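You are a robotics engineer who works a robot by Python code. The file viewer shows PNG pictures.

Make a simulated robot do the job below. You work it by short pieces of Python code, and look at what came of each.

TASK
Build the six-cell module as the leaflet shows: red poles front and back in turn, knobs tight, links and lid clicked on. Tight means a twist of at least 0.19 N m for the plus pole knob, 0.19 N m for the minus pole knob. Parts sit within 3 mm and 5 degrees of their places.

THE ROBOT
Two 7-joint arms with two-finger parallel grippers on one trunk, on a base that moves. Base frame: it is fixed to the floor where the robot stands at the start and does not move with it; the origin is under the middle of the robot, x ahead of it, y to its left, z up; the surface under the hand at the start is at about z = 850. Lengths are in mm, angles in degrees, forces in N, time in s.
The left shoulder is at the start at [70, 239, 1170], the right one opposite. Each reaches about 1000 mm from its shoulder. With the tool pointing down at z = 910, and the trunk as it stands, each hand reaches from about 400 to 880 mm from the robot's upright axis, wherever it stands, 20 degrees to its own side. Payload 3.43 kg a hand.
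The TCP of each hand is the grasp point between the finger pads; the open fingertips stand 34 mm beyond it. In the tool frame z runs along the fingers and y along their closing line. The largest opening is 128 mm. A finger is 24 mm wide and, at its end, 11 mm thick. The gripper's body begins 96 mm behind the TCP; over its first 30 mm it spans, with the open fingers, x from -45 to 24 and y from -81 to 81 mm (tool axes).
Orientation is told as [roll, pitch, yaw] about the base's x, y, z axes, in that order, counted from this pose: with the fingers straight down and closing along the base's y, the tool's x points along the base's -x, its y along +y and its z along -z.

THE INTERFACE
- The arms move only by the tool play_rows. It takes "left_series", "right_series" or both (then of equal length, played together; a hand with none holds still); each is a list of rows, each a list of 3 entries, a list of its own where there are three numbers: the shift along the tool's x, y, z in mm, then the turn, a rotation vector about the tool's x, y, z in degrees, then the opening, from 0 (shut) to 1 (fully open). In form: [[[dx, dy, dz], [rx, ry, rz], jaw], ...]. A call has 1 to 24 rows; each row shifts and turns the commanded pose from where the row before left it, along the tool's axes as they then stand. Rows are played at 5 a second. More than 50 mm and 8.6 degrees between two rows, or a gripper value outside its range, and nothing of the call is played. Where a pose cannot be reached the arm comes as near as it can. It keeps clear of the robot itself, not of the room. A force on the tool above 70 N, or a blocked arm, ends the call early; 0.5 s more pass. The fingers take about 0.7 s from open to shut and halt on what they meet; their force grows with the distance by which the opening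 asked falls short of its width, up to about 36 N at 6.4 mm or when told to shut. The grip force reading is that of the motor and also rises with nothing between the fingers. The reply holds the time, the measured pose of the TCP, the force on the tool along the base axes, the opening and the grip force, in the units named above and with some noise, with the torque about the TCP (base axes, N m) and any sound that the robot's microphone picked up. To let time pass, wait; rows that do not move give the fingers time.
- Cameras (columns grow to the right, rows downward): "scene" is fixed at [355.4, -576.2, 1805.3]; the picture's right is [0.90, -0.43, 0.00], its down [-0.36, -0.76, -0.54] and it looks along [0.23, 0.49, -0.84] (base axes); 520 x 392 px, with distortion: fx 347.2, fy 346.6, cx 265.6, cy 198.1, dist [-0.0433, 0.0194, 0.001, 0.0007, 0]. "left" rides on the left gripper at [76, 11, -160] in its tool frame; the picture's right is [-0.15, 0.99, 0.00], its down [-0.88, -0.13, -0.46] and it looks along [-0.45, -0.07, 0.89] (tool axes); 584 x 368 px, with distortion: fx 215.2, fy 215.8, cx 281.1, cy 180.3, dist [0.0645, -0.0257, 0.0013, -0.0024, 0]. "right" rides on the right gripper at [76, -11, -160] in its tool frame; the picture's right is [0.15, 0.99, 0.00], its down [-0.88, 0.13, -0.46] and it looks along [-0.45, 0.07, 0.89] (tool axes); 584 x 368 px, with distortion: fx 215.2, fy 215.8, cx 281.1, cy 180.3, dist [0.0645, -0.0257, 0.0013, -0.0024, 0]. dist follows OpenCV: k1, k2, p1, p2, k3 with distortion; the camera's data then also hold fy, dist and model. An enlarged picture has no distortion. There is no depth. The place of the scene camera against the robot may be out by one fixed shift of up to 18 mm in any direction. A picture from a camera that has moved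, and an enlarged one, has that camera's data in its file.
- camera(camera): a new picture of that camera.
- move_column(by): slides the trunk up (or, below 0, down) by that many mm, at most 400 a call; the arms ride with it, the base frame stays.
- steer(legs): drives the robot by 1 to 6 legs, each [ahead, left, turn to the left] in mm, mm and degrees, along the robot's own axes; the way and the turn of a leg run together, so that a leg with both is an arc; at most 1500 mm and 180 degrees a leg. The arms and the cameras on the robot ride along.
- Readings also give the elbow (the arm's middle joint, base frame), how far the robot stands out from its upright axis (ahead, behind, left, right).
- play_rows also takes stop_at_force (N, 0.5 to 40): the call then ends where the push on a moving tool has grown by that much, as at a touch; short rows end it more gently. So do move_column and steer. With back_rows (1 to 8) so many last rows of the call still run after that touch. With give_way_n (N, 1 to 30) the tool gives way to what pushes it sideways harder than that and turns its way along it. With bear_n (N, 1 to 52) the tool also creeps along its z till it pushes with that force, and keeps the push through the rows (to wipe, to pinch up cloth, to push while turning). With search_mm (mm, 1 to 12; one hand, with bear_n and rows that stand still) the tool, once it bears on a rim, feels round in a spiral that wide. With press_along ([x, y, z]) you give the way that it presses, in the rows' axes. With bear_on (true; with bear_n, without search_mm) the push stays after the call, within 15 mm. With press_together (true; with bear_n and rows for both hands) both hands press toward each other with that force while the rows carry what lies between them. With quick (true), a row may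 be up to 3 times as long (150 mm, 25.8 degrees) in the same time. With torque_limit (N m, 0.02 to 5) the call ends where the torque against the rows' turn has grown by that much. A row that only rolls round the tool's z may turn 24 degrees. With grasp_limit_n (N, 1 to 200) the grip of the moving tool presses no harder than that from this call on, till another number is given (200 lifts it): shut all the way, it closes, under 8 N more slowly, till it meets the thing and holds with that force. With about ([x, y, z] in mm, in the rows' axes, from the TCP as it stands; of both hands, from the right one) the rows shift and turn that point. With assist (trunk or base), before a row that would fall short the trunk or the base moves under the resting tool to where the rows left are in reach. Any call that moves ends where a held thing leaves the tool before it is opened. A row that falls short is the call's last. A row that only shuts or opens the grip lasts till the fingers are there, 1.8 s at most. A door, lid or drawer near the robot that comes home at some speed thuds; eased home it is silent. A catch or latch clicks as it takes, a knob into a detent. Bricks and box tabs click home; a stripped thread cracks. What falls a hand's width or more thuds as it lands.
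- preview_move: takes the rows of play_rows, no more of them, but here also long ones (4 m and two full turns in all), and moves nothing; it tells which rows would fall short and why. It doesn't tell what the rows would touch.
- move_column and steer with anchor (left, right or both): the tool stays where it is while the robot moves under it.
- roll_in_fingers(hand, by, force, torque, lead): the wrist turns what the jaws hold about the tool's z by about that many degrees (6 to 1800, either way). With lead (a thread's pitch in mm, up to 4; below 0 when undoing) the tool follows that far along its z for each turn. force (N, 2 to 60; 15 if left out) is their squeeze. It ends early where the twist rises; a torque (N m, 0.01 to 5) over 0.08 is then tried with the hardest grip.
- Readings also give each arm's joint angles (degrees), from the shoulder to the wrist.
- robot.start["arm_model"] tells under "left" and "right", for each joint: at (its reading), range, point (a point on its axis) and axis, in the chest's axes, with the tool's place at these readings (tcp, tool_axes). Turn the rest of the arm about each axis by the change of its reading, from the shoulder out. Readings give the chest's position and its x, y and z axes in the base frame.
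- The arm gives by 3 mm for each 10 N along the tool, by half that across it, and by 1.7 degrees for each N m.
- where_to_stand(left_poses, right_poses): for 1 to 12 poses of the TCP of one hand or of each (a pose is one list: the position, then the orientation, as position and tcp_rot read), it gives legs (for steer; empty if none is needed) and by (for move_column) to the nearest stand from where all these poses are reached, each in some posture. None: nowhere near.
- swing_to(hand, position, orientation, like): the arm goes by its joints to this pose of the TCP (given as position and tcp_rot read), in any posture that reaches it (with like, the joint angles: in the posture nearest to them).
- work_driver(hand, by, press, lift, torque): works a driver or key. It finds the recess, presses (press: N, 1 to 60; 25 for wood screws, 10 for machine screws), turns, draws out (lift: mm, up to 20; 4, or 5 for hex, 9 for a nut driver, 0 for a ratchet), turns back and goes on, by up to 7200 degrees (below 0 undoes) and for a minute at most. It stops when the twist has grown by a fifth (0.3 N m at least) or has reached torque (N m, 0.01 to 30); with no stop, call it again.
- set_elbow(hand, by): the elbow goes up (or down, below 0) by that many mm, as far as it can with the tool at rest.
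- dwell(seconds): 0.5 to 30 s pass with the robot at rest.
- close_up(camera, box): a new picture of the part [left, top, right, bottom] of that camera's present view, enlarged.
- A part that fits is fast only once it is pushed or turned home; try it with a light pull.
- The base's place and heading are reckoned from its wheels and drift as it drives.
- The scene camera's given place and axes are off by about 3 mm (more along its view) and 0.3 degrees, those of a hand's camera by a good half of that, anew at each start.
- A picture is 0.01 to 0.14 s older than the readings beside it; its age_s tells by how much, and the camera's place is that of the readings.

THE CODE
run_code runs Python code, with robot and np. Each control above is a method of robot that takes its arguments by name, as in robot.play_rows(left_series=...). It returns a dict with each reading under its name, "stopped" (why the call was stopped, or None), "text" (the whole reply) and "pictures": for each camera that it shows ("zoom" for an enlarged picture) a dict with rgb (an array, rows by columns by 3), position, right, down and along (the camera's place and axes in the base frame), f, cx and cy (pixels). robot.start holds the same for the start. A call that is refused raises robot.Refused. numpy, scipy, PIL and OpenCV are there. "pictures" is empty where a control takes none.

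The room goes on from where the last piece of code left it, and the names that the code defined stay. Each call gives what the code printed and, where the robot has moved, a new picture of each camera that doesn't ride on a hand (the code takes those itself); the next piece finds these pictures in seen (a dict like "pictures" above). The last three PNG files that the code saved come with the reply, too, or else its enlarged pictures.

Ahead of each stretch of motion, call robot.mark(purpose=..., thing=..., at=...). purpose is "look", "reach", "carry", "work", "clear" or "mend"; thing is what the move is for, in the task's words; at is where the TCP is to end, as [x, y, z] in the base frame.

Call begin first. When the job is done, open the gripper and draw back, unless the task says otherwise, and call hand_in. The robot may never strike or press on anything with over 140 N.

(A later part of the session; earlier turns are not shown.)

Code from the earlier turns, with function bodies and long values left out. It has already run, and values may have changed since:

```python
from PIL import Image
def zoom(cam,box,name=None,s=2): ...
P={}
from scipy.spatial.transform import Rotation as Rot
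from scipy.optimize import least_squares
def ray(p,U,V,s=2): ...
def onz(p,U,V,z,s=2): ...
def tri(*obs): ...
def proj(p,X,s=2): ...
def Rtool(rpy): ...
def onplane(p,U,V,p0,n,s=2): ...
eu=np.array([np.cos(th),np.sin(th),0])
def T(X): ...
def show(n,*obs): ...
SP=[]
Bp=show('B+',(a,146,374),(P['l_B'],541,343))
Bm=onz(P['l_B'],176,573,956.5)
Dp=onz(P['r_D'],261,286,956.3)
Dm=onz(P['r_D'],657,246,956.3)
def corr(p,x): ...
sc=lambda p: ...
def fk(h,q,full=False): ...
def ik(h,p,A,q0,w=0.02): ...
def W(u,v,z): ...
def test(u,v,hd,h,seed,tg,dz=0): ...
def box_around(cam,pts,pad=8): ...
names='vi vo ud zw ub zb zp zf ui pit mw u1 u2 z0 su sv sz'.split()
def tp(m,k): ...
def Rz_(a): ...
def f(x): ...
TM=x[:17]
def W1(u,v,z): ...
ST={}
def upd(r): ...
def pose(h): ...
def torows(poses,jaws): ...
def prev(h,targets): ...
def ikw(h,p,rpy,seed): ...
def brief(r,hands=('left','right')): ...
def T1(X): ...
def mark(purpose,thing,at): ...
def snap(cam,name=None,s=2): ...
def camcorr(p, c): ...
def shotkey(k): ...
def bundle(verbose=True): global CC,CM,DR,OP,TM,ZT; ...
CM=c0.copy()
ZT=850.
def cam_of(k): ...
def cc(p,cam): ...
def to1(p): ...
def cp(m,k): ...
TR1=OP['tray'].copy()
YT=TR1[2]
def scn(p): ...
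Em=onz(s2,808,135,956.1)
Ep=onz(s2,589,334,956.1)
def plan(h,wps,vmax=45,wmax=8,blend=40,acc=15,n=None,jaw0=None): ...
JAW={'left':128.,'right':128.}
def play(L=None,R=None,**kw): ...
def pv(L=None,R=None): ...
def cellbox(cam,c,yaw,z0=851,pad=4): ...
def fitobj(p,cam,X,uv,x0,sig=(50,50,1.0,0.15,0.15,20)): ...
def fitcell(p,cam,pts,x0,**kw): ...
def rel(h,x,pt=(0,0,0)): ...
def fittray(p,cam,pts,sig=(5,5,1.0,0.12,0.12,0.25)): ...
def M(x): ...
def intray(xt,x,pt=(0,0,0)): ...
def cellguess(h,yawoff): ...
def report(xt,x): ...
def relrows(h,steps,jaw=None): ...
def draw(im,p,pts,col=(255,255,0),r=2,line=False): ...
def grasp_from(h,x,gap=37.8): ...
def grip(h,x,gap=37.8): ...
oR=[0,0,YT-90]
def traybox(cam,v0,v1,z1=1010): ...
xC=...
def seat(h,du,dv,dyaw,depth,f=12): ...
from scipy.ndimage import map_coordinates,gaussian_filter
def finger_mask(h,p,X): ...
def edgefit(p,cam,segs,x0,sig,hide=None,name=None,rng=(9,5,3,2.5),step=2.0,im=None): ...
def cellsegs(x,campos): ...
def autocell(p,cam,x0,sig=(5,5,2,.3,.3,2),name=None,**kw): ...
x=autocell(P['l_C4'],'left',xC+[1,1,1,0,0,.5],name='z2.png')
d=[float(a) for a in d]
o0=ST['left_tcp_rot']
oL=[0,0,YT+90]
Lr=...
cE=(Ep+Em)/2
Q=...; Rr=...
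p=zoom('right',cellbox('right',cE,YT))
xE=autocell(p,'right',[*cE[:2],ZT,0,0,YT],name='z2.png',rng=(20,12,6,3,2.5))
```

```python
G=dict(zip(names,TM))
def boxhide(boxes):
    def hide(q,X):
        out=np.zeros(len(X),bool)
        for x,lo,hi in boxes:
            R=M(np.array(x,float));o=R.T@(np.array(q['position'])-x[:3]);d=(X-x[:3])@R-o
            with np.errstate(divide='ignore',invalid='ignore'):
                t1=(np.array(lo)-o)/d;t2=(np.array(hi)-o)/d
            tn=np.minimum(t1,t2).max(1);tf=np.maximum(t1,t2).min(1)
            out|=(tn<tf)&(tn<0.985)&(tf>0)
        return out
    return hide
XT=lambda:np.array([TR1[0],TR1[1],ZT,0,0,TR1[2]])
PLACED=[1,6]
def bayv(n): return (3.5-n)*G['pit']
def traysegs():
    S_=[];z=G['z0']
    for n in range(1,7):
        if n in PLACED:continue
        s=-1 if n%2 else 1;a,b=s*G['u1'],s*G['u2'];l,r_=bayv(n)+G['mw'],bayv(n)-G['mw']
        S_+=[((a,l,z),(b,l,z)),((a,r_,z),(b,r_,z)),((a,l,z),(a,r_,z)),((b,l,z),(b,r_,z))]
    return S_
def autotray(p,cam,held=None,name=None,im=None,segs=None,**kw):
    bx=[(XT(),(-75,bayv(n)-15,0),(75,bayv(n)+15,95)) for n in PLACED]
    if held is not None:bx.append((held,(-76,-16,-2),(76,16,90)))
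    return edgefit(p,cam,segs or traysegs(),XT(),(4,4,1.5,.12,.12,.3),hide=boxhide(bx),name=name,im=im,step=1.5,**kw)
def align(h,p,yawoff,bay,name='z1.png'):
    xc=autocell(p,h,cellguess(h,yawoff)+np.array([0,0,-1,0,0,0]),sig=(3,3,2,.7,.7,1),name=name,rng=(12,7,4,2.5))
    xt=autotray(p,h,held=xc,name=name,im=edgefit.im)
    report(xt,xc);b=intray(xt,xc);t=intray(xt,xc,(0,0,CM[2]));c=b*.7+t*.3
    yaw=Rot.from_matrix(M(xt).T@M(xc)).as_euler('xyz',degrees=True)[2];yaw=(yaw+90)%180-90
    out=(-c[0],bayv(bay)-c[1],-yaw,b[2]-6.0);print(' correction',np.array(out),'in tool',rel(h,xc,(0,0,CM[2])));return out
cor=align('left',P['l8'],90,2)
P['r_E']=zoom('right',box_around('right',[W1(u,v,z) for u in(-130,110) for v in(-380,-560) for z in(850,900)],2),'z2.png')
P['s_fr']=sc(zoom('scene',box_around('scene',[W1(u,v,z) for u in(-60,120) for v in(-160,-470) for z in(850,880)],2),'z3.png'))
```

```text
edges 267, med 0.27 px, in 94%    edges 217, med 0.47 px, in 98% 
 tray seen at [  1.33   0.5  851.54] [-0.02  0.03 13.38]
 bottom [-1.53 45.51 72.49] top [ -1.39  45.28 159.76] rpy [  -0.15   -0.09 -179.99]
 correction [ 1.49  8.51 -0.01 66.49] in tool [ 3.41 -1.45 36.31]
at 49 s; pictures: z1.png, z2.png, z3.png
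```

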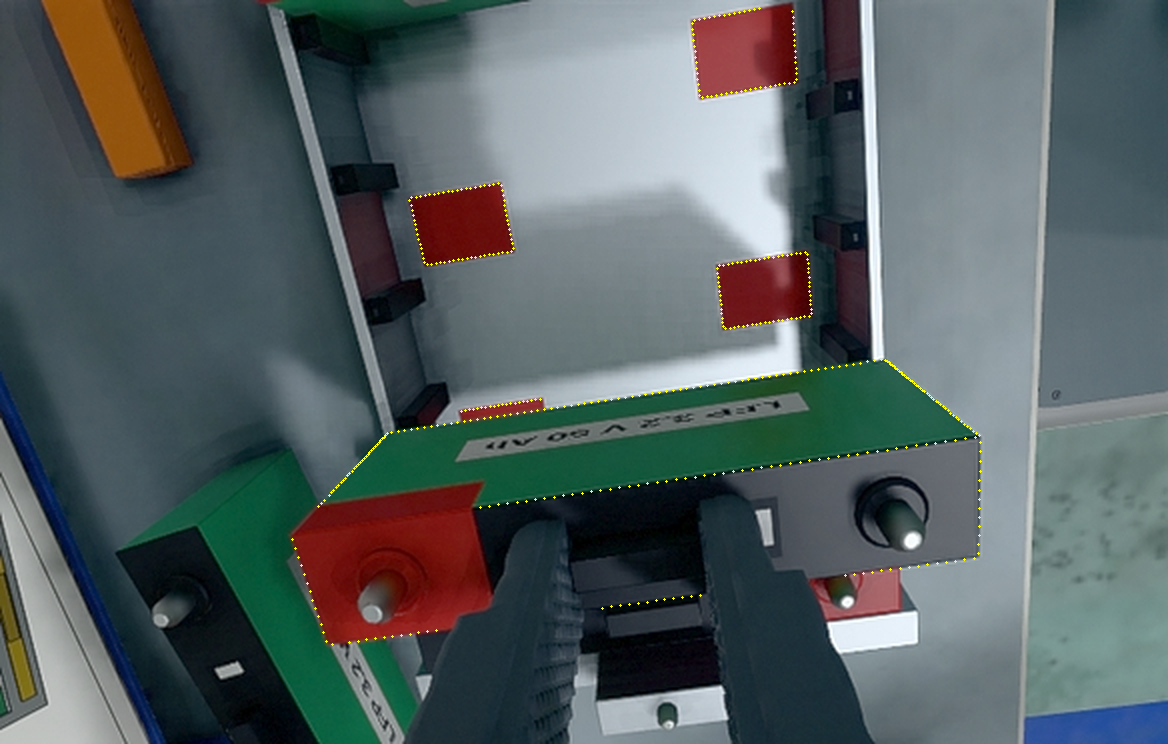

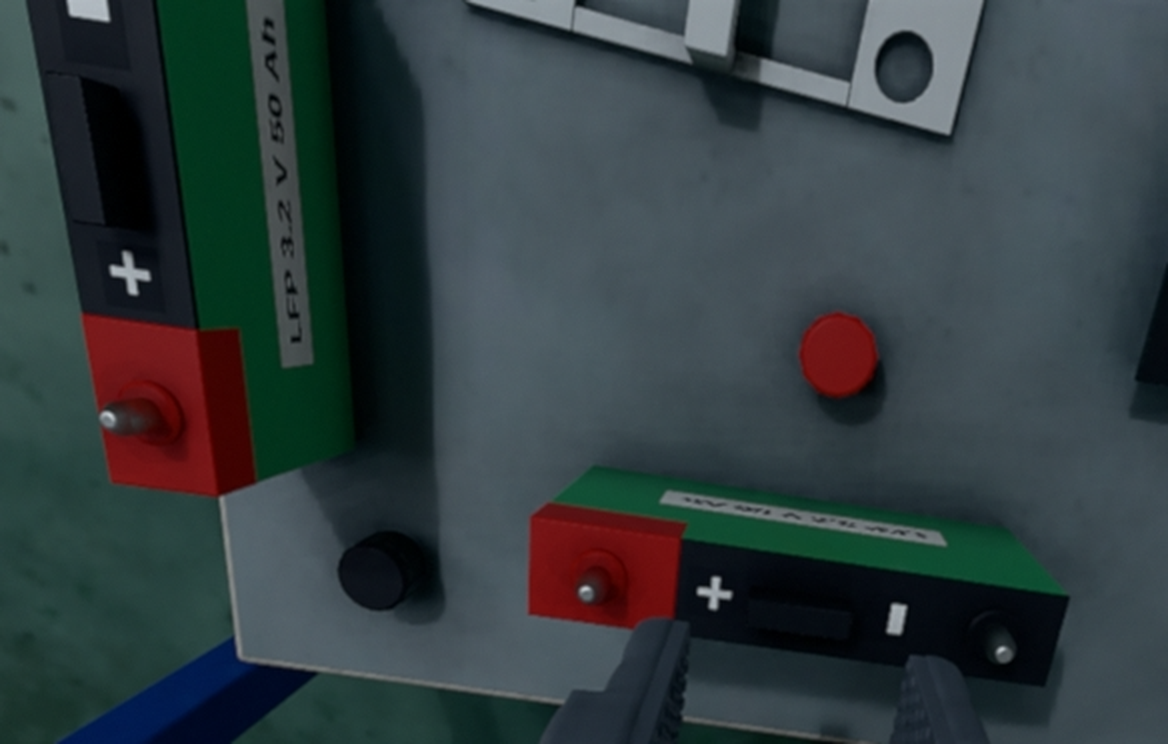

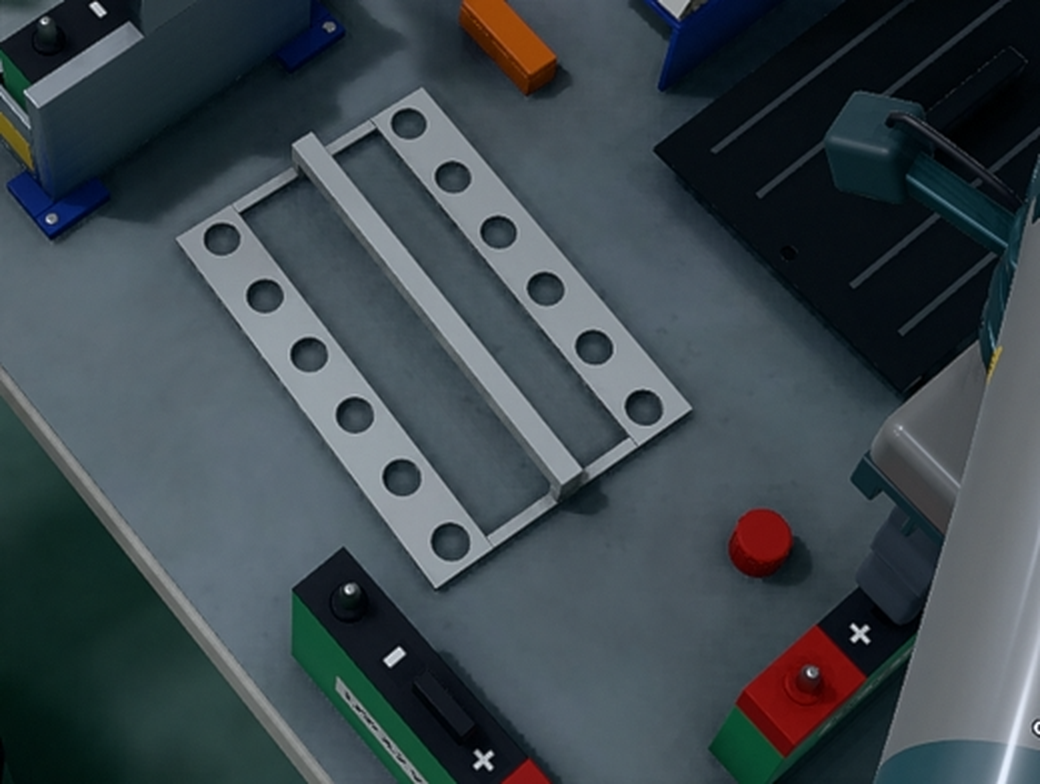

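```python
def mount(h):
    s=1 if h=='left' else -1
    B=np.array([[-0.1472*s,0.9891,0.0025*s],[-0.8814,-0.1301*s,-0.4543],[-0.449,-0.069*s,0.8909]]).T
    U,_,Vt=np.linalg.svd(B);return np.array([76,11.*s,-160]),U@Vt
def toolpose(p,h):
    t,B=mount(h);R=np.array([p['right'],p['down'],p['along']],float).T@B.T
    return np.array(p['position'])-R@t,R
def relp(p,h,x,pt=(0,0,0)):
    t,R=toolpose(p,h);return R.T@(x[:3]+M(x)@np.array(pt,float)-t)
for k,h,yo in [('l6','left',-90),('l8','left',90),('r6','right',270)]:
    t,R=toolpose(P[k],h);yaw=np.degrees(np.arctan2(R[1,1],R[0,1]))-90
    sv=dict(ST);ST[h+'_position']=t;ST[h+'_tcp_rot']=[0,0,yaw];ST[h+'_width']=27.7
    x=autocell(P[k],h,cellguess(h,yo),sig=(3,3,2,.7,.7,1),rng=(12,7,4,2.5));ST.update(sv);print(k,relp(P[k],h,x,(0,0,CM[2]+6)))
mark('carry','cell',W1(0,54,980))
seat('left',*cor);PLACED.append(2)
P['l9']=zoom('left',traybox('left',-20,120,960),'z1.png')
```

```text
edges 245, med 0.26 px, in 93% l6 [-1.13 -0.94 30.8 ]
   edges 265, med 0.27 px, in 94% l8 [ 3.   -0.97 30.84]
   edges 248, med 0.26 px, in 92% r6 [ 0.33  0.12 32.41]
t 53.3 stopped: None
  left uvz [ -0.38  58.77 981.4 ] rot [-0.2, -0.1, 103.4] F [-2.0, -0.2, 0.9] M [0.02, -0.11, 0.02] w 27.7 g 35.9 q [105.4, 25.5, -100.3, 120.8, -80.2, 80.0, 3.5]
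  | left joints allow a turn about the tool's z of: [170.0, -190.0]
sank 66.19999999999993 of 66.48904065806987
at 53 s; pictures: scene, z1.png
```

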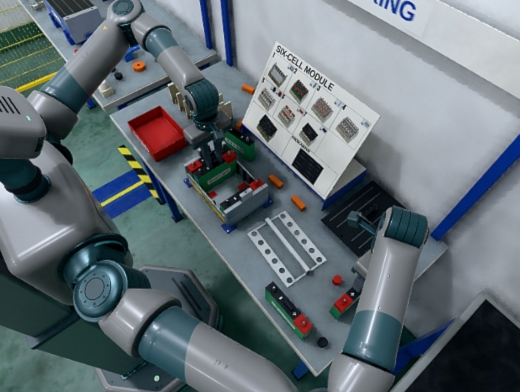

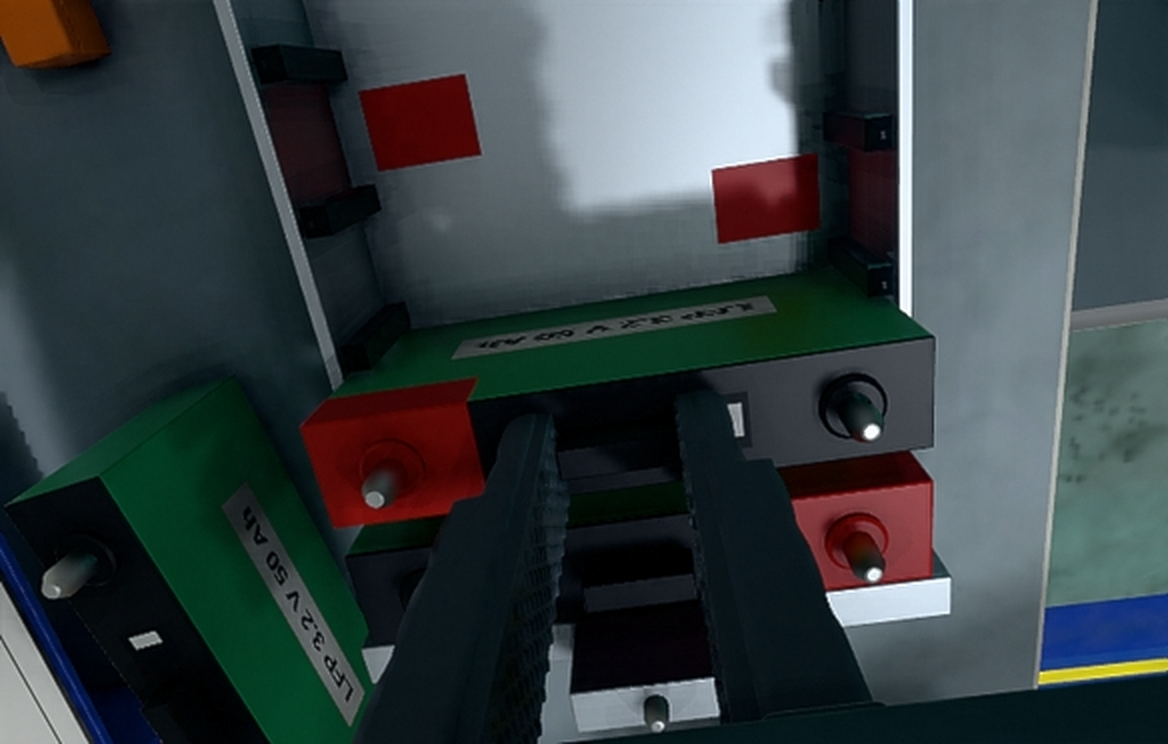

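```python
def e0(X): return to1({'position':X,'right':eu,'down':eu,'along':eu})['position']
cB=e0((Bp+Bm)/2);yB=-67.4;print(T1(cB))
mark('clear','cell',W1(0,58,1040))
play(L=relrows('left',[(0,0,0,0,40)]))
p,R=pose('left')
Lr,Q=plan('left',[(p+[0,0,70],[0,0,YT+90],42),(np.r_[cB[:2],1050]+Rz_(YT)@[-12,-6,0],[0,0,yB+98],46),(np.r_[cB[:2],1030],[0,0,yB+90],46)],blend=[25,15],acc=14)
print(np.array([np.r_[T1(q[:3]),q[5]] for q in Q]));pv(Lr)
mark('reach','cell',np.r_[cB[:2],976])
play(Lr)
pB=zoom('left',cellbox('left',cB,yB));xB=autocell(pB,'left',[*cB[:2],ZT,0,0,yB],name='z1.png',rng=(20,12,6,3,2.5));print(xB,relp(pB,'left',xB,(0,0,CM[2])))
```

```text
[133.41 120.41 956.48]
t 55.5 stopped: None
  left uvz [  0.01  58.68 981.7 ] rot [-0.1, -0.1, 103.3] F [-0.3, -0.2, -0.4] M [-0.01, 0.0, 0.0] w 39.8 g 0.0 q [105.4, 25.5, -100.2, 120.7, -80.0, 80.1, 3.3]
  | left joints allow a turn about the tool's z of: [170.0, -200.0]
[[   0.01   58.68  981.7   103.3 ]
 [   0.01   58.68  995.12  103.34]
 [   0.01   58.68 1021.95  103.41]
 [   8.71   62.67 1047.94   98.25]
 [  21.49   68.54 1051.38   90.58]
 [  34.27   74.41 1051.22   82.92]
 [  47.04   80.27 1051.04   75.25]
 [  59.81   86.13 1050.86   67.58]
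 [  72.58   91.99 1050.68   59.91]
 [  85.35   97.86 1050.5    52.25]
 [  98.12  103.72 1050.33   44.58]
 [ 110.88  109.58 1049.98   36.91]
 [ 122.49  115.03 1045.1    29.76]
 [ 129.83  118.62 1035.96   24.99]
 [ 133.41  120.41 1030.     22.6 ]]
left 14 rows: every row is in reach
t 58.9 stopped: None
  left uvz [ 134.22  120.08 1023.8 ] rot [-0.1, 0.1, 22.8] F [0.3, -0.3, 0.4] M [0.01, -0.01, -0.04] w 46.1 g 0.2 q [101.1, 29.9, -91.8, 98.0, -80.0, 92.2, -102.2]
  | left joints allow a turn about the tool's z of: [70.0, -280.0]
   edges 274, med 0.27 px, in 100% [629.13 203.64 850.02   0.18  -0.13 -67.39] [-0.1   3.24 85.84]
at 59 s; pictures: scene, z1.png
```

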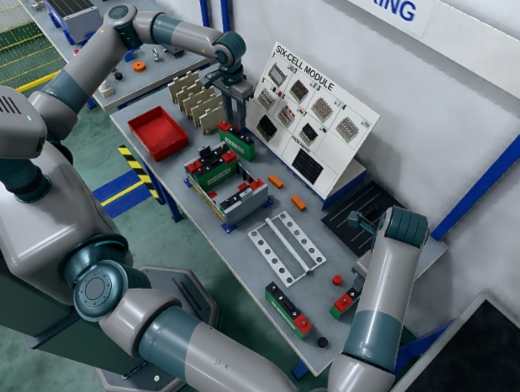

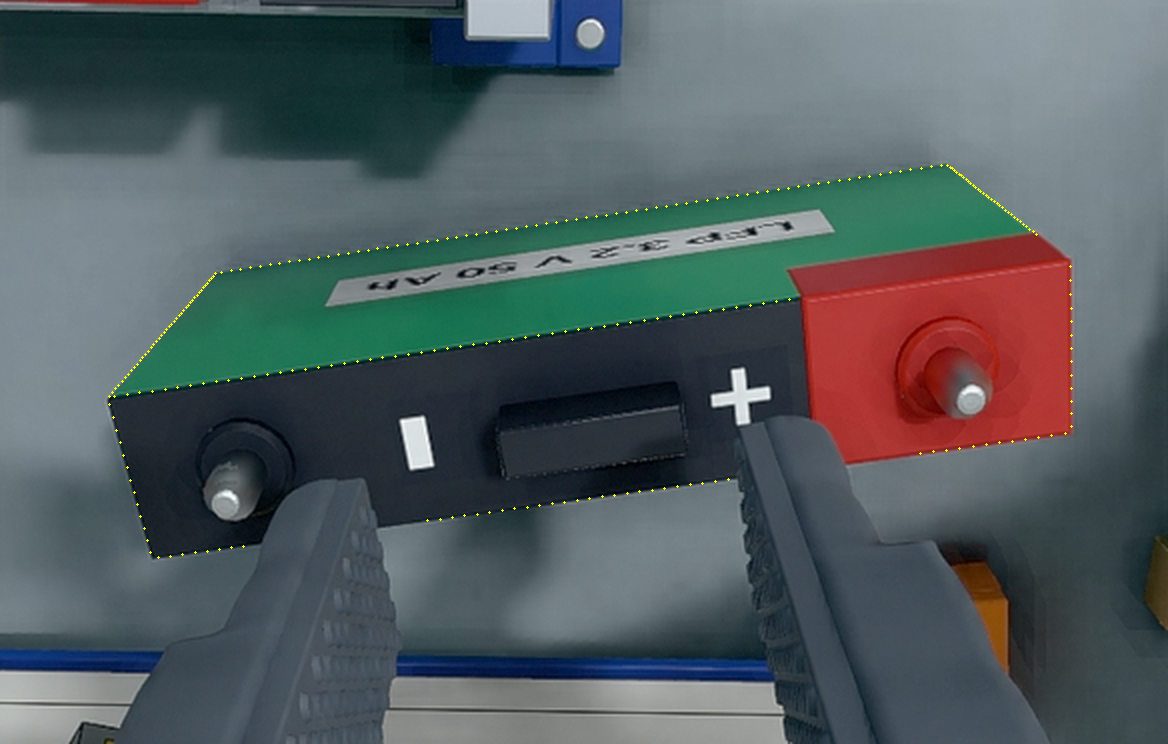

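```python
YOFF={'left':-1.0,'right':0.1}
def toolrows(d,rv=(0,0,0),jaw=None,h=None,n=None,lead=0.6):
    """straight move by d (tool axes); the sideways part and the turn are done in the first part of the way"""
    d=np.array(d,float);n=n or int(max(2,np.ceil(abs(d[2])/11)+1));k=np.arange(n);w=np.minimum(k+1,n-k).clip(max=2).astype(float);w/=w.sum()
    s=np.cumsum(w);l=np.diff(np.r_[0,np.clip(s/lead,0,1)]);j=(JAW[h] if jaw is None else jaw)/128
    return [[[float(d[0]*a),float(d[1]*a),float(d[2]*b)],[float(c*a) for c in rv],float(j)] for a,b in zip(l,w)]
def tocell(h,p,x,gap=38.3):
    d=relp(p,h,x,(0,0,CM[2]))-[0,YOFF[h],gap];t,R=toolpose(p,h);ax=R.T@M(x)[:,0]
    a=(np.degrees(np.arctan2(ax[1],ax[0]))-90+90)%180-90
    return d,a,t+R@d
d,a,at=tocell('left',pB,xB);print(d,a)
mark('reach','cell',at)
play(L=toolrows(d,(0,0,a),44))
pB=zoom('left',cellbox('left',xB,yB));xB=autocell(pB,'left',xB,name='z1.png',rng=(14,8,4,2.5));print(xB,tocell('left',pB,xB,37.8))
```

```text
[-0.1   4.24 47.54] 0.15116211000525936
t 60.5 stopped: None
  left uvz [133.61 123.52 977.8 ] rot [0.0, 0.2, 22.8] F [0.7, -0.5, -0.6] M [0.0, -0.02, -0.01] w 43.9 g 0.0 q [97.2, 30.6, -93.3, 99.5, -83.8, 89.3, -101.8]
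  | left joints allow a turn about the tool's z of: [70.0, -290.0]
   edges 250, med 0.26 px, in 98% [628.47 203.62 850.21   0.24  -0.13 -67.22] (array([0.06, 0.07, 1.69]), np.float64(0.17172093663489818), array([627.71, 204.49, 975.27]))
at 61 s; pictures: scene, z1.png
```

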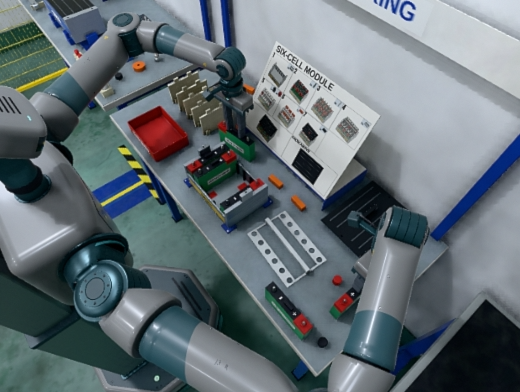

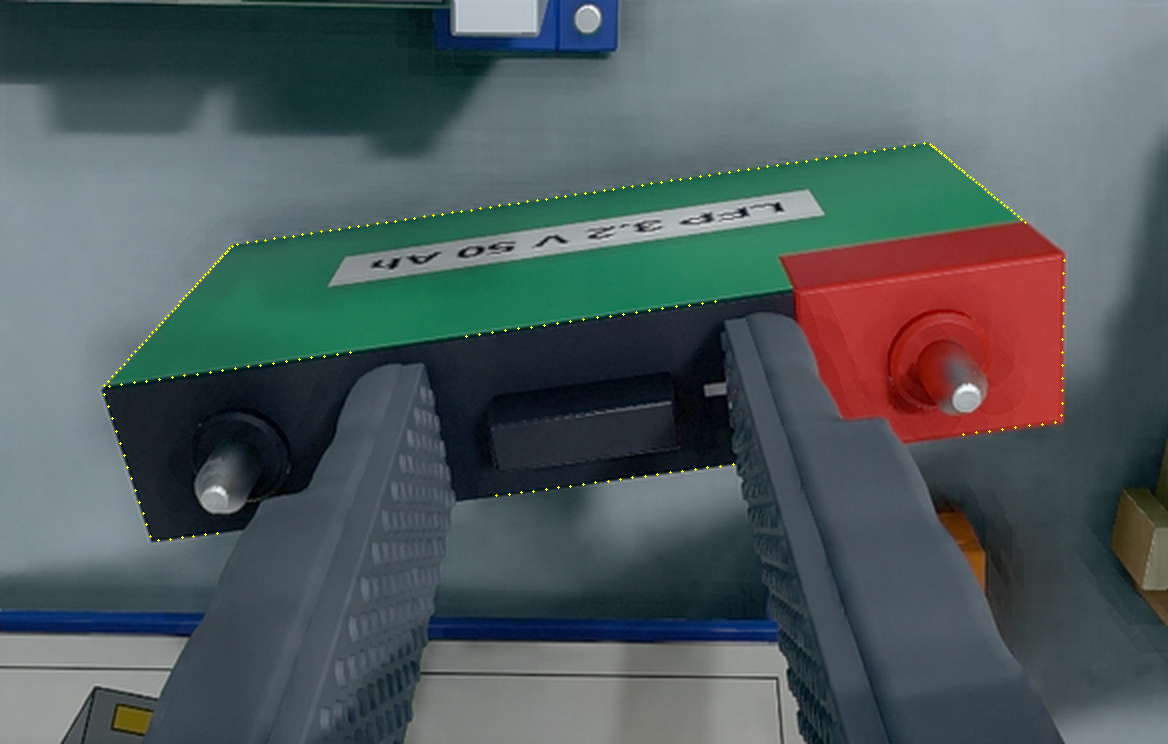

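```python
def gripcell(h,p,x,gap=37.8):
    d,a,at=tocell(h,p,x,gap);return [[[float(v) for v in d],[0,0,float(a)],37/128],[[0,0,0],[0,0,0],0]],at
rows,at=gripcell('left',pB,xB);mark('reach','cell',at);play(L=rows)
pE=zoom('right',cellbox('right',xE,YT));xE=autocell(pE,'right',xE,rng=(14,8,4,2.5));d,a,at=tocell('right',pE,xE,40);print(d,a)
Rr=toolrows(d,(0,0,a),44,n=9)
p,R=pose('left');o0=ST['left_tcp_rot']
Lr,Q=plan('left',[(p+[0,0,142],o0,0),(W1(8,21,1122),oL,0),(W1(0,15,1122),oL,0),(W1(0,15,1046),oL,0)],vmax=32,acc=9,blend=[35,8,8])
print(np.array([np.r_[T1(q[:3]),q[5]] for q in Q]));pv(Lr)
mark('carry','cell',W1(0,18,980))
play(Lr,Rr)
P['l10']=zoom('left',traybox('left',-75,50));cor=align('left',P['l10'],-90,3)
```

```text
t 61.5 stopped: None
  left uvz [131.1  124.63 975.9 ] rot [0.0, 0.0, 22.4] F [0.1, -0.2, 1.0] M [0.0, -0.06, 0.0] w 27.7 g 35.8 q [97.0, 30.8, -93.4, 99.9, -84.1, 89.0, -102.0]
  | left joints allow a turn about the tool's z of: [70.0, -290.0]
   edges 274, med 0.25 px, in 100% [ 0.4   1.26 58.42] -0.032894916155967735
[[ 131.1   124.63  975.9    22.4 ]
 [ 131.1   124.63  984.39   22.4 ]
 [ 131.1   124.63 1001.36   22.4 ]
 [ 131.1   124.63 1026.82   22.4 ]
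 [ 131.1   124.63 1056.99   22.4 ]
 [ 130.99  124.54 1087.16   22.47]
 [ 122.72  117.58 1111.39   27.92]
 [ 111.27  107.94 1117.88   35.46]
 [  99.82   98.3  1118.94   43.01]
 [  88.36   88.65 1119.32   50.55]
 [  76.91   79.01 1119.7    58.09]
 [  65.46   69.37 1120.09   65.64]
 [  54.01   59.73 1120.47   73.18]
 [  42.56   50.09 1120.85   80.72]
 [  31.1    40.45 1121.23   88.27]
 [  19.65   30.81 1121.61   95.81]
 [   5.93   19.48 1121.99  103.27]
 [   0.     15.   1096.92  103.48]
 [   0.     15.   1071.46  103.48]
 [   0.     15.   1054.49  103.48]
 [   0.     15.   1046.    103.48]]
left 20 rows: every row is in reach
t 66.0 stopped: None
  left uvz [   0.47   13.84 1045.  ] rot [0.0, 0.0, 103.4] F [-1.0, 0.3, -7.4] M [0.01, 0.03, 0.01] w 27.9 g 36.0 q [113.7, 19.6, -99.4, 114.9, -70.3, 79.9, 2.0]
  right uvz [  57.65 -507.67  980.3 ] rot [0.1, 0.3, -76.5] F [0.3, 0.3, -0.1] M [-0.03, 0.01, -0.02] w 43.8 g 0.1 q [100.1, 73.4, -95.0, 102.8, -86.0, 93.5, -60.8]
  | left joints allow a turn about the tool's z of: [180.0, -210.0]
  | right joints allow a turn about the tool's z of: [230.0, -110.0]
   edges 249, med 0.27 px, in 95%    edges 162, med 0.25 px, in 97% 
 tray seen at [  0.62   0.42 851.47] [-0.01 -0.02 13.56]
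 bottom [ 2.02 14.27 69.46] top [  1.95  14.06 156.73] rpy [ 0.13 -0.05  0.19]
 correction [-2.    3.78 -0.19 63.46] in tool [-0.69 -2.04 36.8 ]
at 66 s; pictures: scene, z1.png
```

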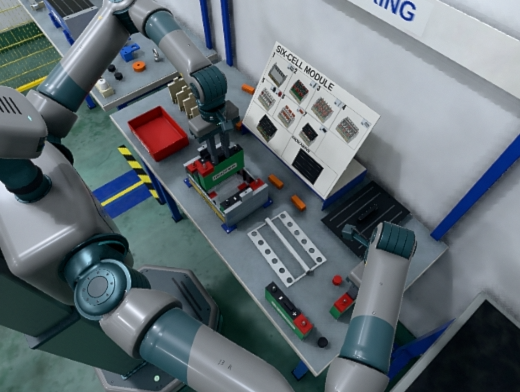

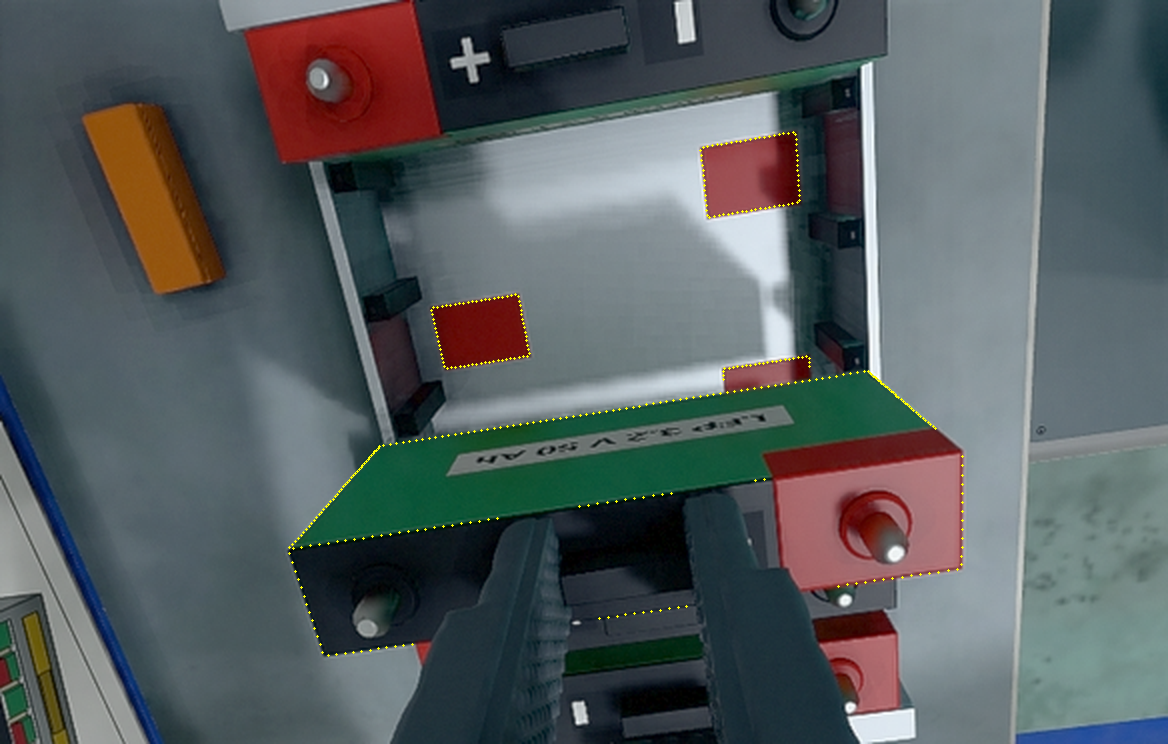

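```python
mark('carry','cell',W1(0,18,980))
seat('left',*cor);PLACED.append(3)
P['l11']=zoom('left',traybox('left',-110,120,960),'z1.png')
pE=zoom('right',cellbox('right',xE,YT));xE=autocell(pE,'right',xE,name='z2.png',rng=(14,8,4,2.5));print(tocell('right',pE,xE,38.3))
```

```text
t 70.0 stopped: None
  left uvz [  0.4   17.86 981.8 ] rot [0.0, 0.0, 103.4] F [0.1, 1.1, -0.4] M [0.09, -0.24, -0.07] w 27.9 g 36.4 q [108.5, 19.3, -103.6, 117.6, -77.8, 75.6, 4.8]
  | left joints allow a turn about the tool's z of: [170.0, -200.0]
sank 63.200000000000045 of 63.462943814428726
   edges 249, med 0.25 px, in 98% (array([-0.39,  0.33,  1.72]), np.float64(-0.026403385550395342), array([ 700.48, -426.26,  976.21]))
at 70 s; pictures: scene, z1.png, z2.png
```

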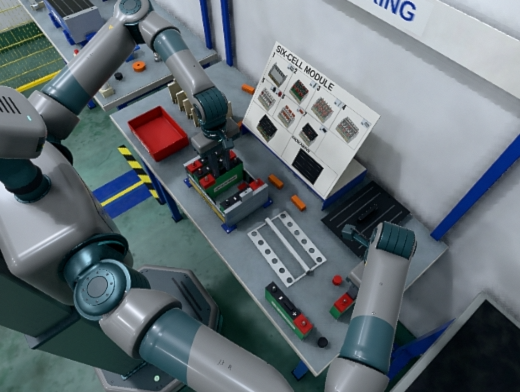

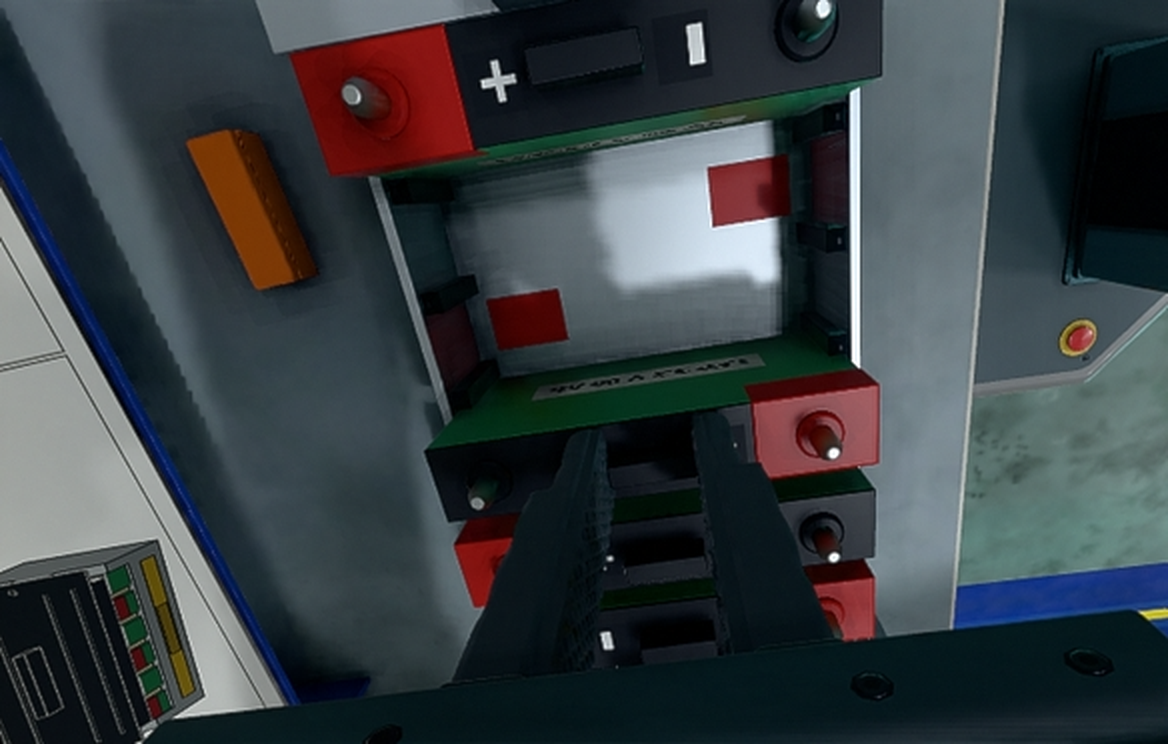

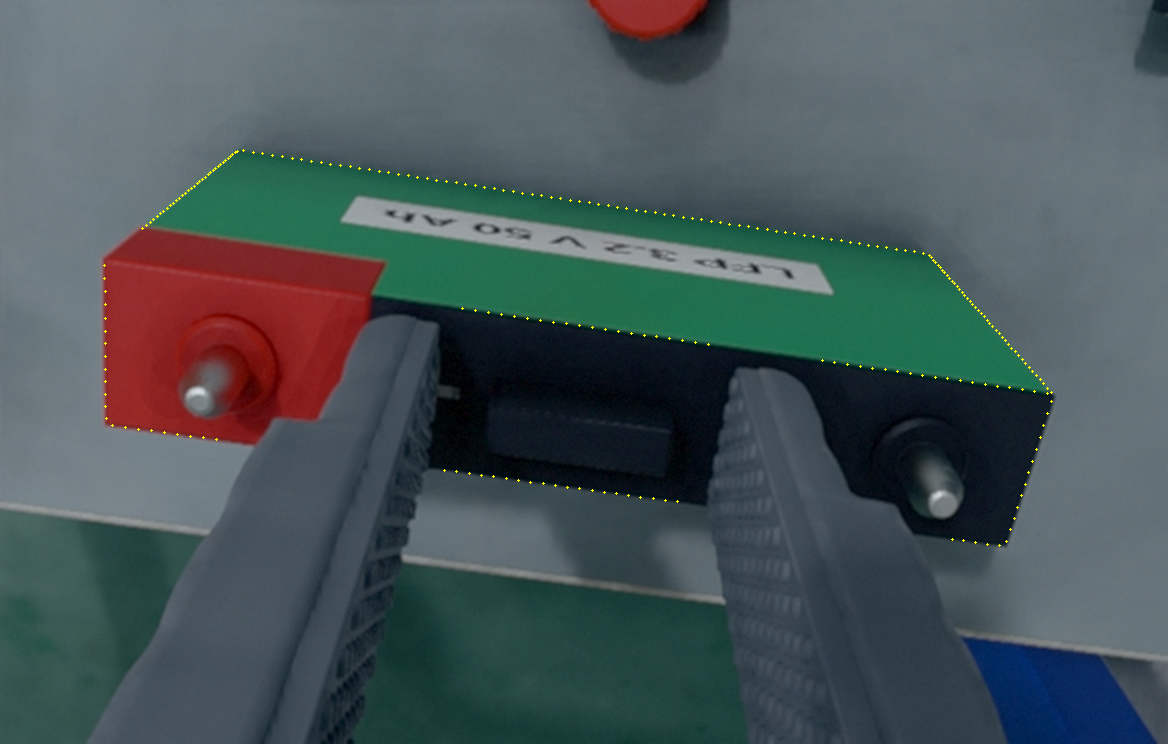

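```python
SPT=[np.array([T1(e0(X)) for X in q]) for q in SP];print([q.mean(0) for q in SPT])
rows,at=gripcell('right',pE,xE,38.3);mark('reach','cell',at)
play(L=[[[0,0,0],[0,0,0],0],[[0,0,0],[0,0,0],40/128]],R=rows)
p,R=pose('left');c=SPT[0].mean(0);oS=[0,0,YT]
Lr,Q=plan('left',[(p+[0,0,75],oL,36),(W1(c[0]-29-8,c[1]-25,1058),[0,0,YT+8],26),(W1(c[0]-29,c[1],1035),oS,26)],blend=[25,25],acc=14)
print(np.array([np.r_[T1(q[:3]),q[5]] for q in Q]))
p,R=pose('right');o0=ST['right_tcp_rot']
Rr,Q=plan('right',[(p+[0,0,135],o0,0),(W1(3,-85,1126),oR,0),(W1(0,-51,1126),oR,0),(W1(0,-51,1048),oR,0)],vmax=38,acc=9,blend=[70,15,17])
print(np.array([np.r_[T1(q[:3]),q[5]] for q in Q]));pv(Lr,Rr)
mark('carry','cell',W1(0,-54,982))
play(Lr,Rr)
P['r8']=zoom('right',traybox('right',-100,35));cor=align('right',P['r8'],90,5)
```

```text
[array([145.14, 260.8 , 936.47]), array([145.43, 316.17, 936.36]), array([145.39, 370.99, 936.41]), array([145.18, 418.64, 936.9 ]), array([145.84, 481.72, 935.85])]
t 70.7 stopped: None
  left uvz [  0.77  17.67 981.5 ] rot [0.0, 0.0, 103.4] F [0.6, 0.4, 8.3] M [0.01, 0.05, -0.03] w 39.4 g 0.0 q [108.4, 19.2, -103.6, 117.3, -77.8, 75.7, 4.7]
  right uvz [  57.72 -507.79  980.2 ] rot [0.1, 0.3, -76.5] F [0.2, 0.7, 3.2] M [-0.04, -0.01, -0.04] w 27.6 g 35.9 q [99.9, 73.3, -95.1, 102.5, -86.1, 93.3, -61.0]
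  | left joints allow a turn about the tool's z of: [170.0, -200.0]
  | right joints allow a turn about the tool's z of: [230.0, -110.0]
[[   0.77   17.67  981.5   103.4 ]
 [   0.77   17.67  995.31  103.42]
 [   0.77   17.67 1022.94  103.45]
 [   6.3    28.9  1054.44   99.26]
 [  16.63   49.91 1056.72   91.37]
 [  26.97   70.9  1056.87   83.47]
 [  37.31   91.9  1057.01   75.58]
 [  47.64  112.9  1057.15   67.69]
 [  57.98  133.9  1057.3    59.79]
 [  68.31  154.89 1057.44   51.9 ]
 [  78.65  175.89 1057.59   44.  ]
 [  88.98  196.89 1057.73   36.11]
 [  99.3   217.91 1057.7    28.22]
 [ 108.34  238.42 1052.16   20.85]
 [ 113.68  253.12 1042.05   15.94]
 [ 116.14  260.8  1035.     13.48]]
[[  57.72 -507.79  980.2   -76.5 ]
 [  57.72 -507.79  988.77  -76.5 ]
 [  57.72 -507.79 1005.9   -76.5 ]
 [  57.72 -507.79 1031.6   -76.5 ]
 [  57.49 -506.02 1065.76  -76.5 ]
 [  55.5  -490.68 1097.88  -76.5 ]
 [  51.46 -459.42 1114.52  -76.5 ]
 [  46.84 -423.73 1117.35  -76.5 ]
 [  42.2  -387.87 1118.26  -76.5 ]
 [  37.56 -352.   1119.18  -76.51]
 [  32.92 -316.14 1120.1   -76.51]
 [  28.27 -280.28 1121.01  -76.51]
 [  23.63 -244.42 1121.93  -76.51]
 [  18.99 -208.56 1122.84  -76.51]
 [  14.35 -172.7  1123.76  -76.51]
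 [   9.71 -136.84 1124.68  -76.51]
 [   5.07 -100.98 1125.59  -76.52]
 [   1.24  -65.02 1125.86  -76.52]
 [  -0.    -51.   1099.4   -76.52]
 [  -0.    -51.   1073.7   -76.52]
 [  -0.    -51.   1056.57  -76.52]
 [  -0.    -51.   1048.    -76.52]]
left 15 rows: every row is in reach
right 21 rows: right hand would fall short: row 18, 19, 20, 21 (row 18: the arm would meet the other arm; short by 11.0 mm and 0.0 degrees; the last pose is in reach with the trunk moved by -100.0 mm; with assist the robot looks for a place from which the rows are in reach)
t 76.4 stopped: None
  left uvz [ 116.09  262.33 1029.2 ] rot [-0.3, 0.1, 13.3] F [-0.9, -0.1, 1.0] M [-0.01, -0.01, 0.0] w 26.3 g 0.0 q [104.3, 46.8, -94.8, 104.3, -79.0, 92.8, -122.5]
  right uvz [   0.43  -50.22 1044.8 ] rot [0.0, 0.1, -76.6] F [-0.9, 0.2, -7.8] M [0.0, 0.0, 0.01] w 27.6 g 35.9 q [107.8, 24.4, -92.1, 117.5, -73.3, 87.2, 2.3]
  | left joints allow a turn about the tool's z of: [50.0, -300.0]
  | right joints allow a turn about the tool's z of: [210.0, -170.0]
   edges 240, med 0.25 px, in 92%    edges 96, med 0.23 px, in 100% 
 tray seen at [ -0.46   0.83 852.25] [-0.    0.01 13.42]
 bottom [  0.77 -52.3   64.8 ] top [  1.14 -51.75 152.07] rpy [-0.36  0.24 -0.04]
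 correction [-0.88 -1.82  0.04 58.8 ] in tool [-0.76  0.21 40.48]
at 76 s; pictures: scene, z1.png
```

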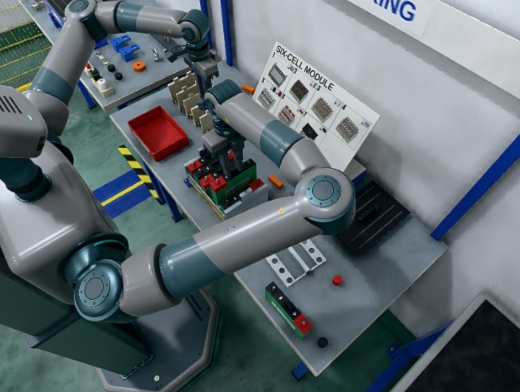

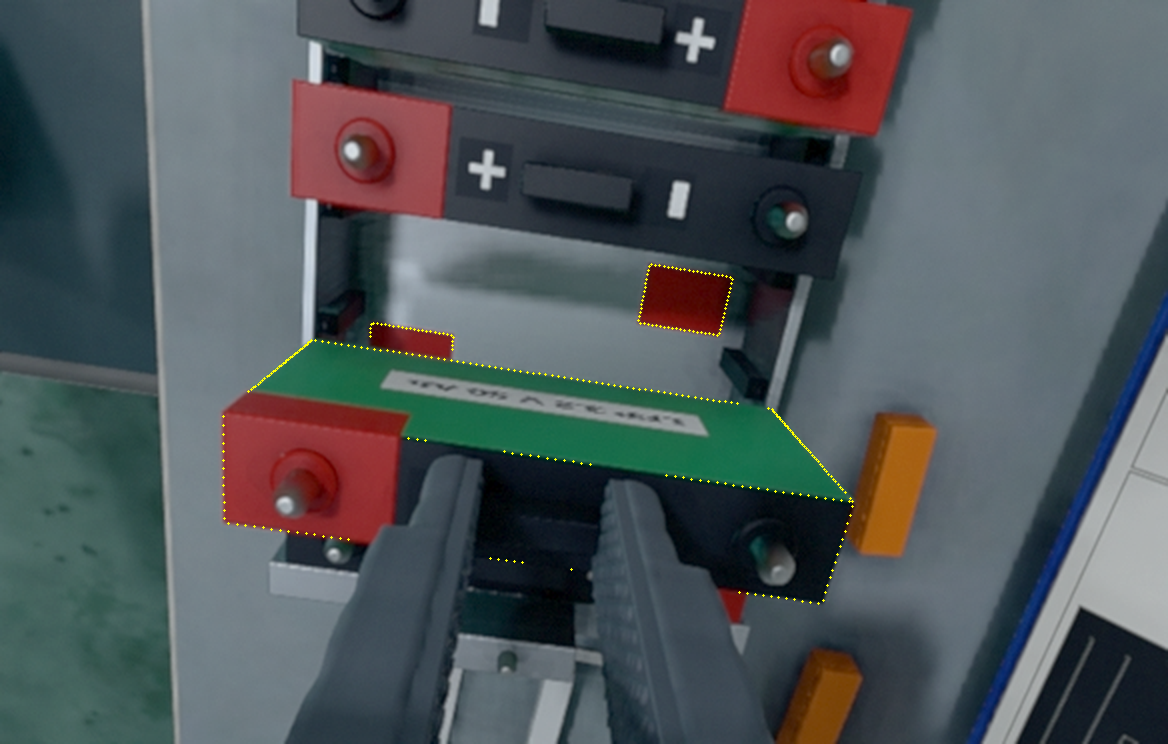

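```python
mark('carry','cell',W1(0,-54,984))
seat('right',*cor);PLACED.append(5)
P['r9']=zoom('right',traybox('right',-120,110,960),'z1.png')
P['l_sp2']=zoom('left',box_around('left',[W1(u,v,z) for u in(70,220) for v in(200,340) for z in(850,955)],2),'z2.png')
```

```text
t 80.2 stopped: None
  right uvz [ -1.14 -53.34 984.3 ] rot [0.2, 0.2, -76.6] F [-0.5, 0.6, -0.4] M [0.15, -0.12, 0.0] w 27.6 g 35.9 q [102.4, 24.7, -95.9, 120.3, -80.9, 83.6, 4.3]
  | right joints allow a turn about the tool's z of: [170.0, -170.0]
sank 60.5 of 58.80263471844589
at 80 s; pictures: scene, z1.png, z2.png
```

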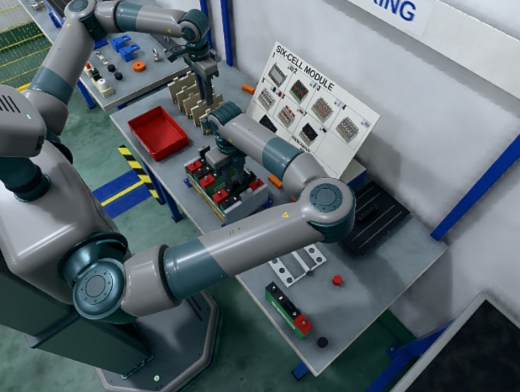

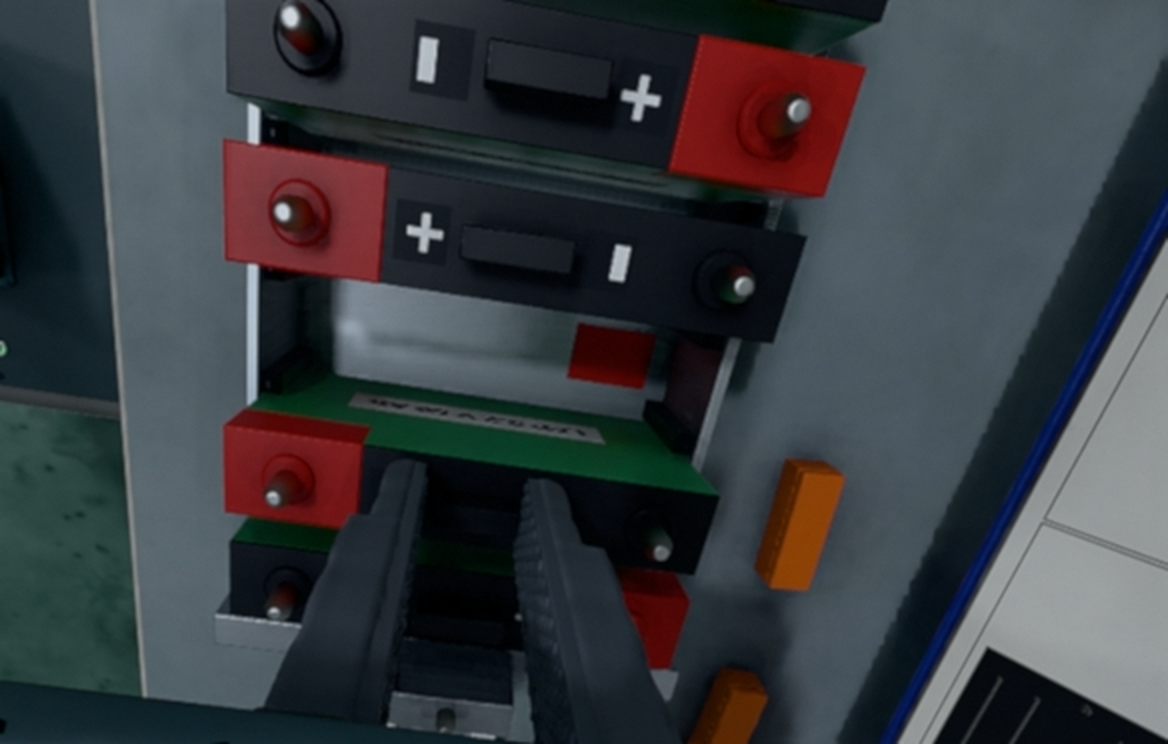

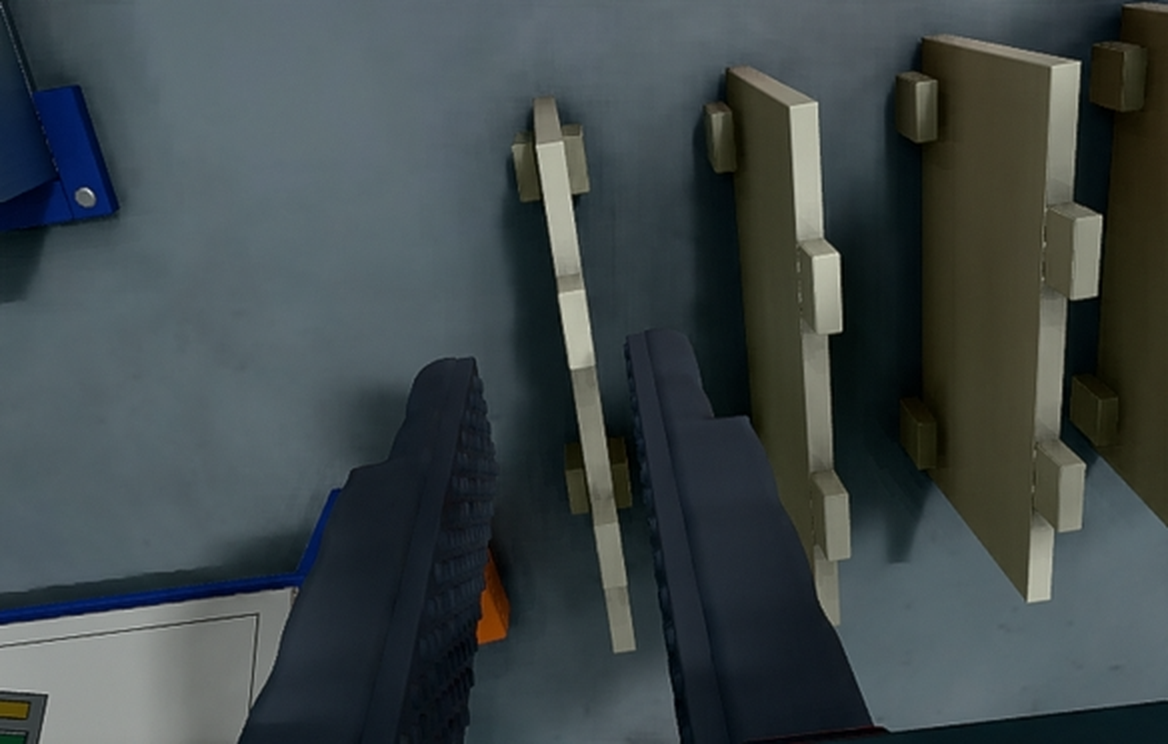

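```python
cD=e0((Dp+Dm)/2);yD=104.2;print(T1(cD))
mark('clear','cell',W1(0,-54,1040))
play(R=[[[0,0,0],[0,0,0],40/128]])
p,R=pose('right')
Rr,Q=plan('right',[(p+[0,0,75],oR,42),(np.r_[cD[:2],1060]+Rz_(YT)@[8,30,0],[0,0,-158],46),(np.r_[cD[:2],1038],[0,0,-165.8],46)],blend=[25,25],acc=14)
pv(R=Rr)
mark('reach','cell',np.r_[cD[:2],977])
play(R=Rr)
pD=zoom('right',cellbox('right',cD,yD));xD=autocell(pD,'right',[*cD[:2],ZT,0,0,yD],name='z1.png',rng=(20,12,6,3,2.5));print(xD,tocell('right',pD,xD))
```

```text
[-111.7  -426.69  956.3 ]
t 81.8 stopped: None
  right uvz [ -1.11 -53.65 984.4 ] rot [0.1, 0.2, -76.6] F [0.7, 0.0, -0.1] M [-0.02, 0.02, -0.02] w 39.7 g 0.0 q [102.4, 24.8, -95.9, 120.3, -80.8, 83.6, 4.3]
  | right joints allow a turn about the tool's z of: [170.0, -170.0]
right 15 rows: every row is in reach
t 86.1 stopped: None
  right uvz [-109.73 -425.58 1037.6 ] rot [0.2, -0.1, -165.4] F [0.1, -0.1, 0.6] M [-0.01, 0.01, 0.0] w 45.7 g 0.1 q [117.6, 84.2, -98.5, 135.2, -74.7, 101.5, 50.9]
  | right joints allow a turn about the tool's z of: [120.0, -220.0]
   edges 213, med 0.26 px, in 79% [ 511.27 -384.01  853.76    3.36   -3.08  103.74] (array([-1.25,  2.87, 56.95]), np.float64(0.8685323509415639), array([ 517.48, -387.11,  979.05]))
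at 86 s; pictures: scene, z1.png
```

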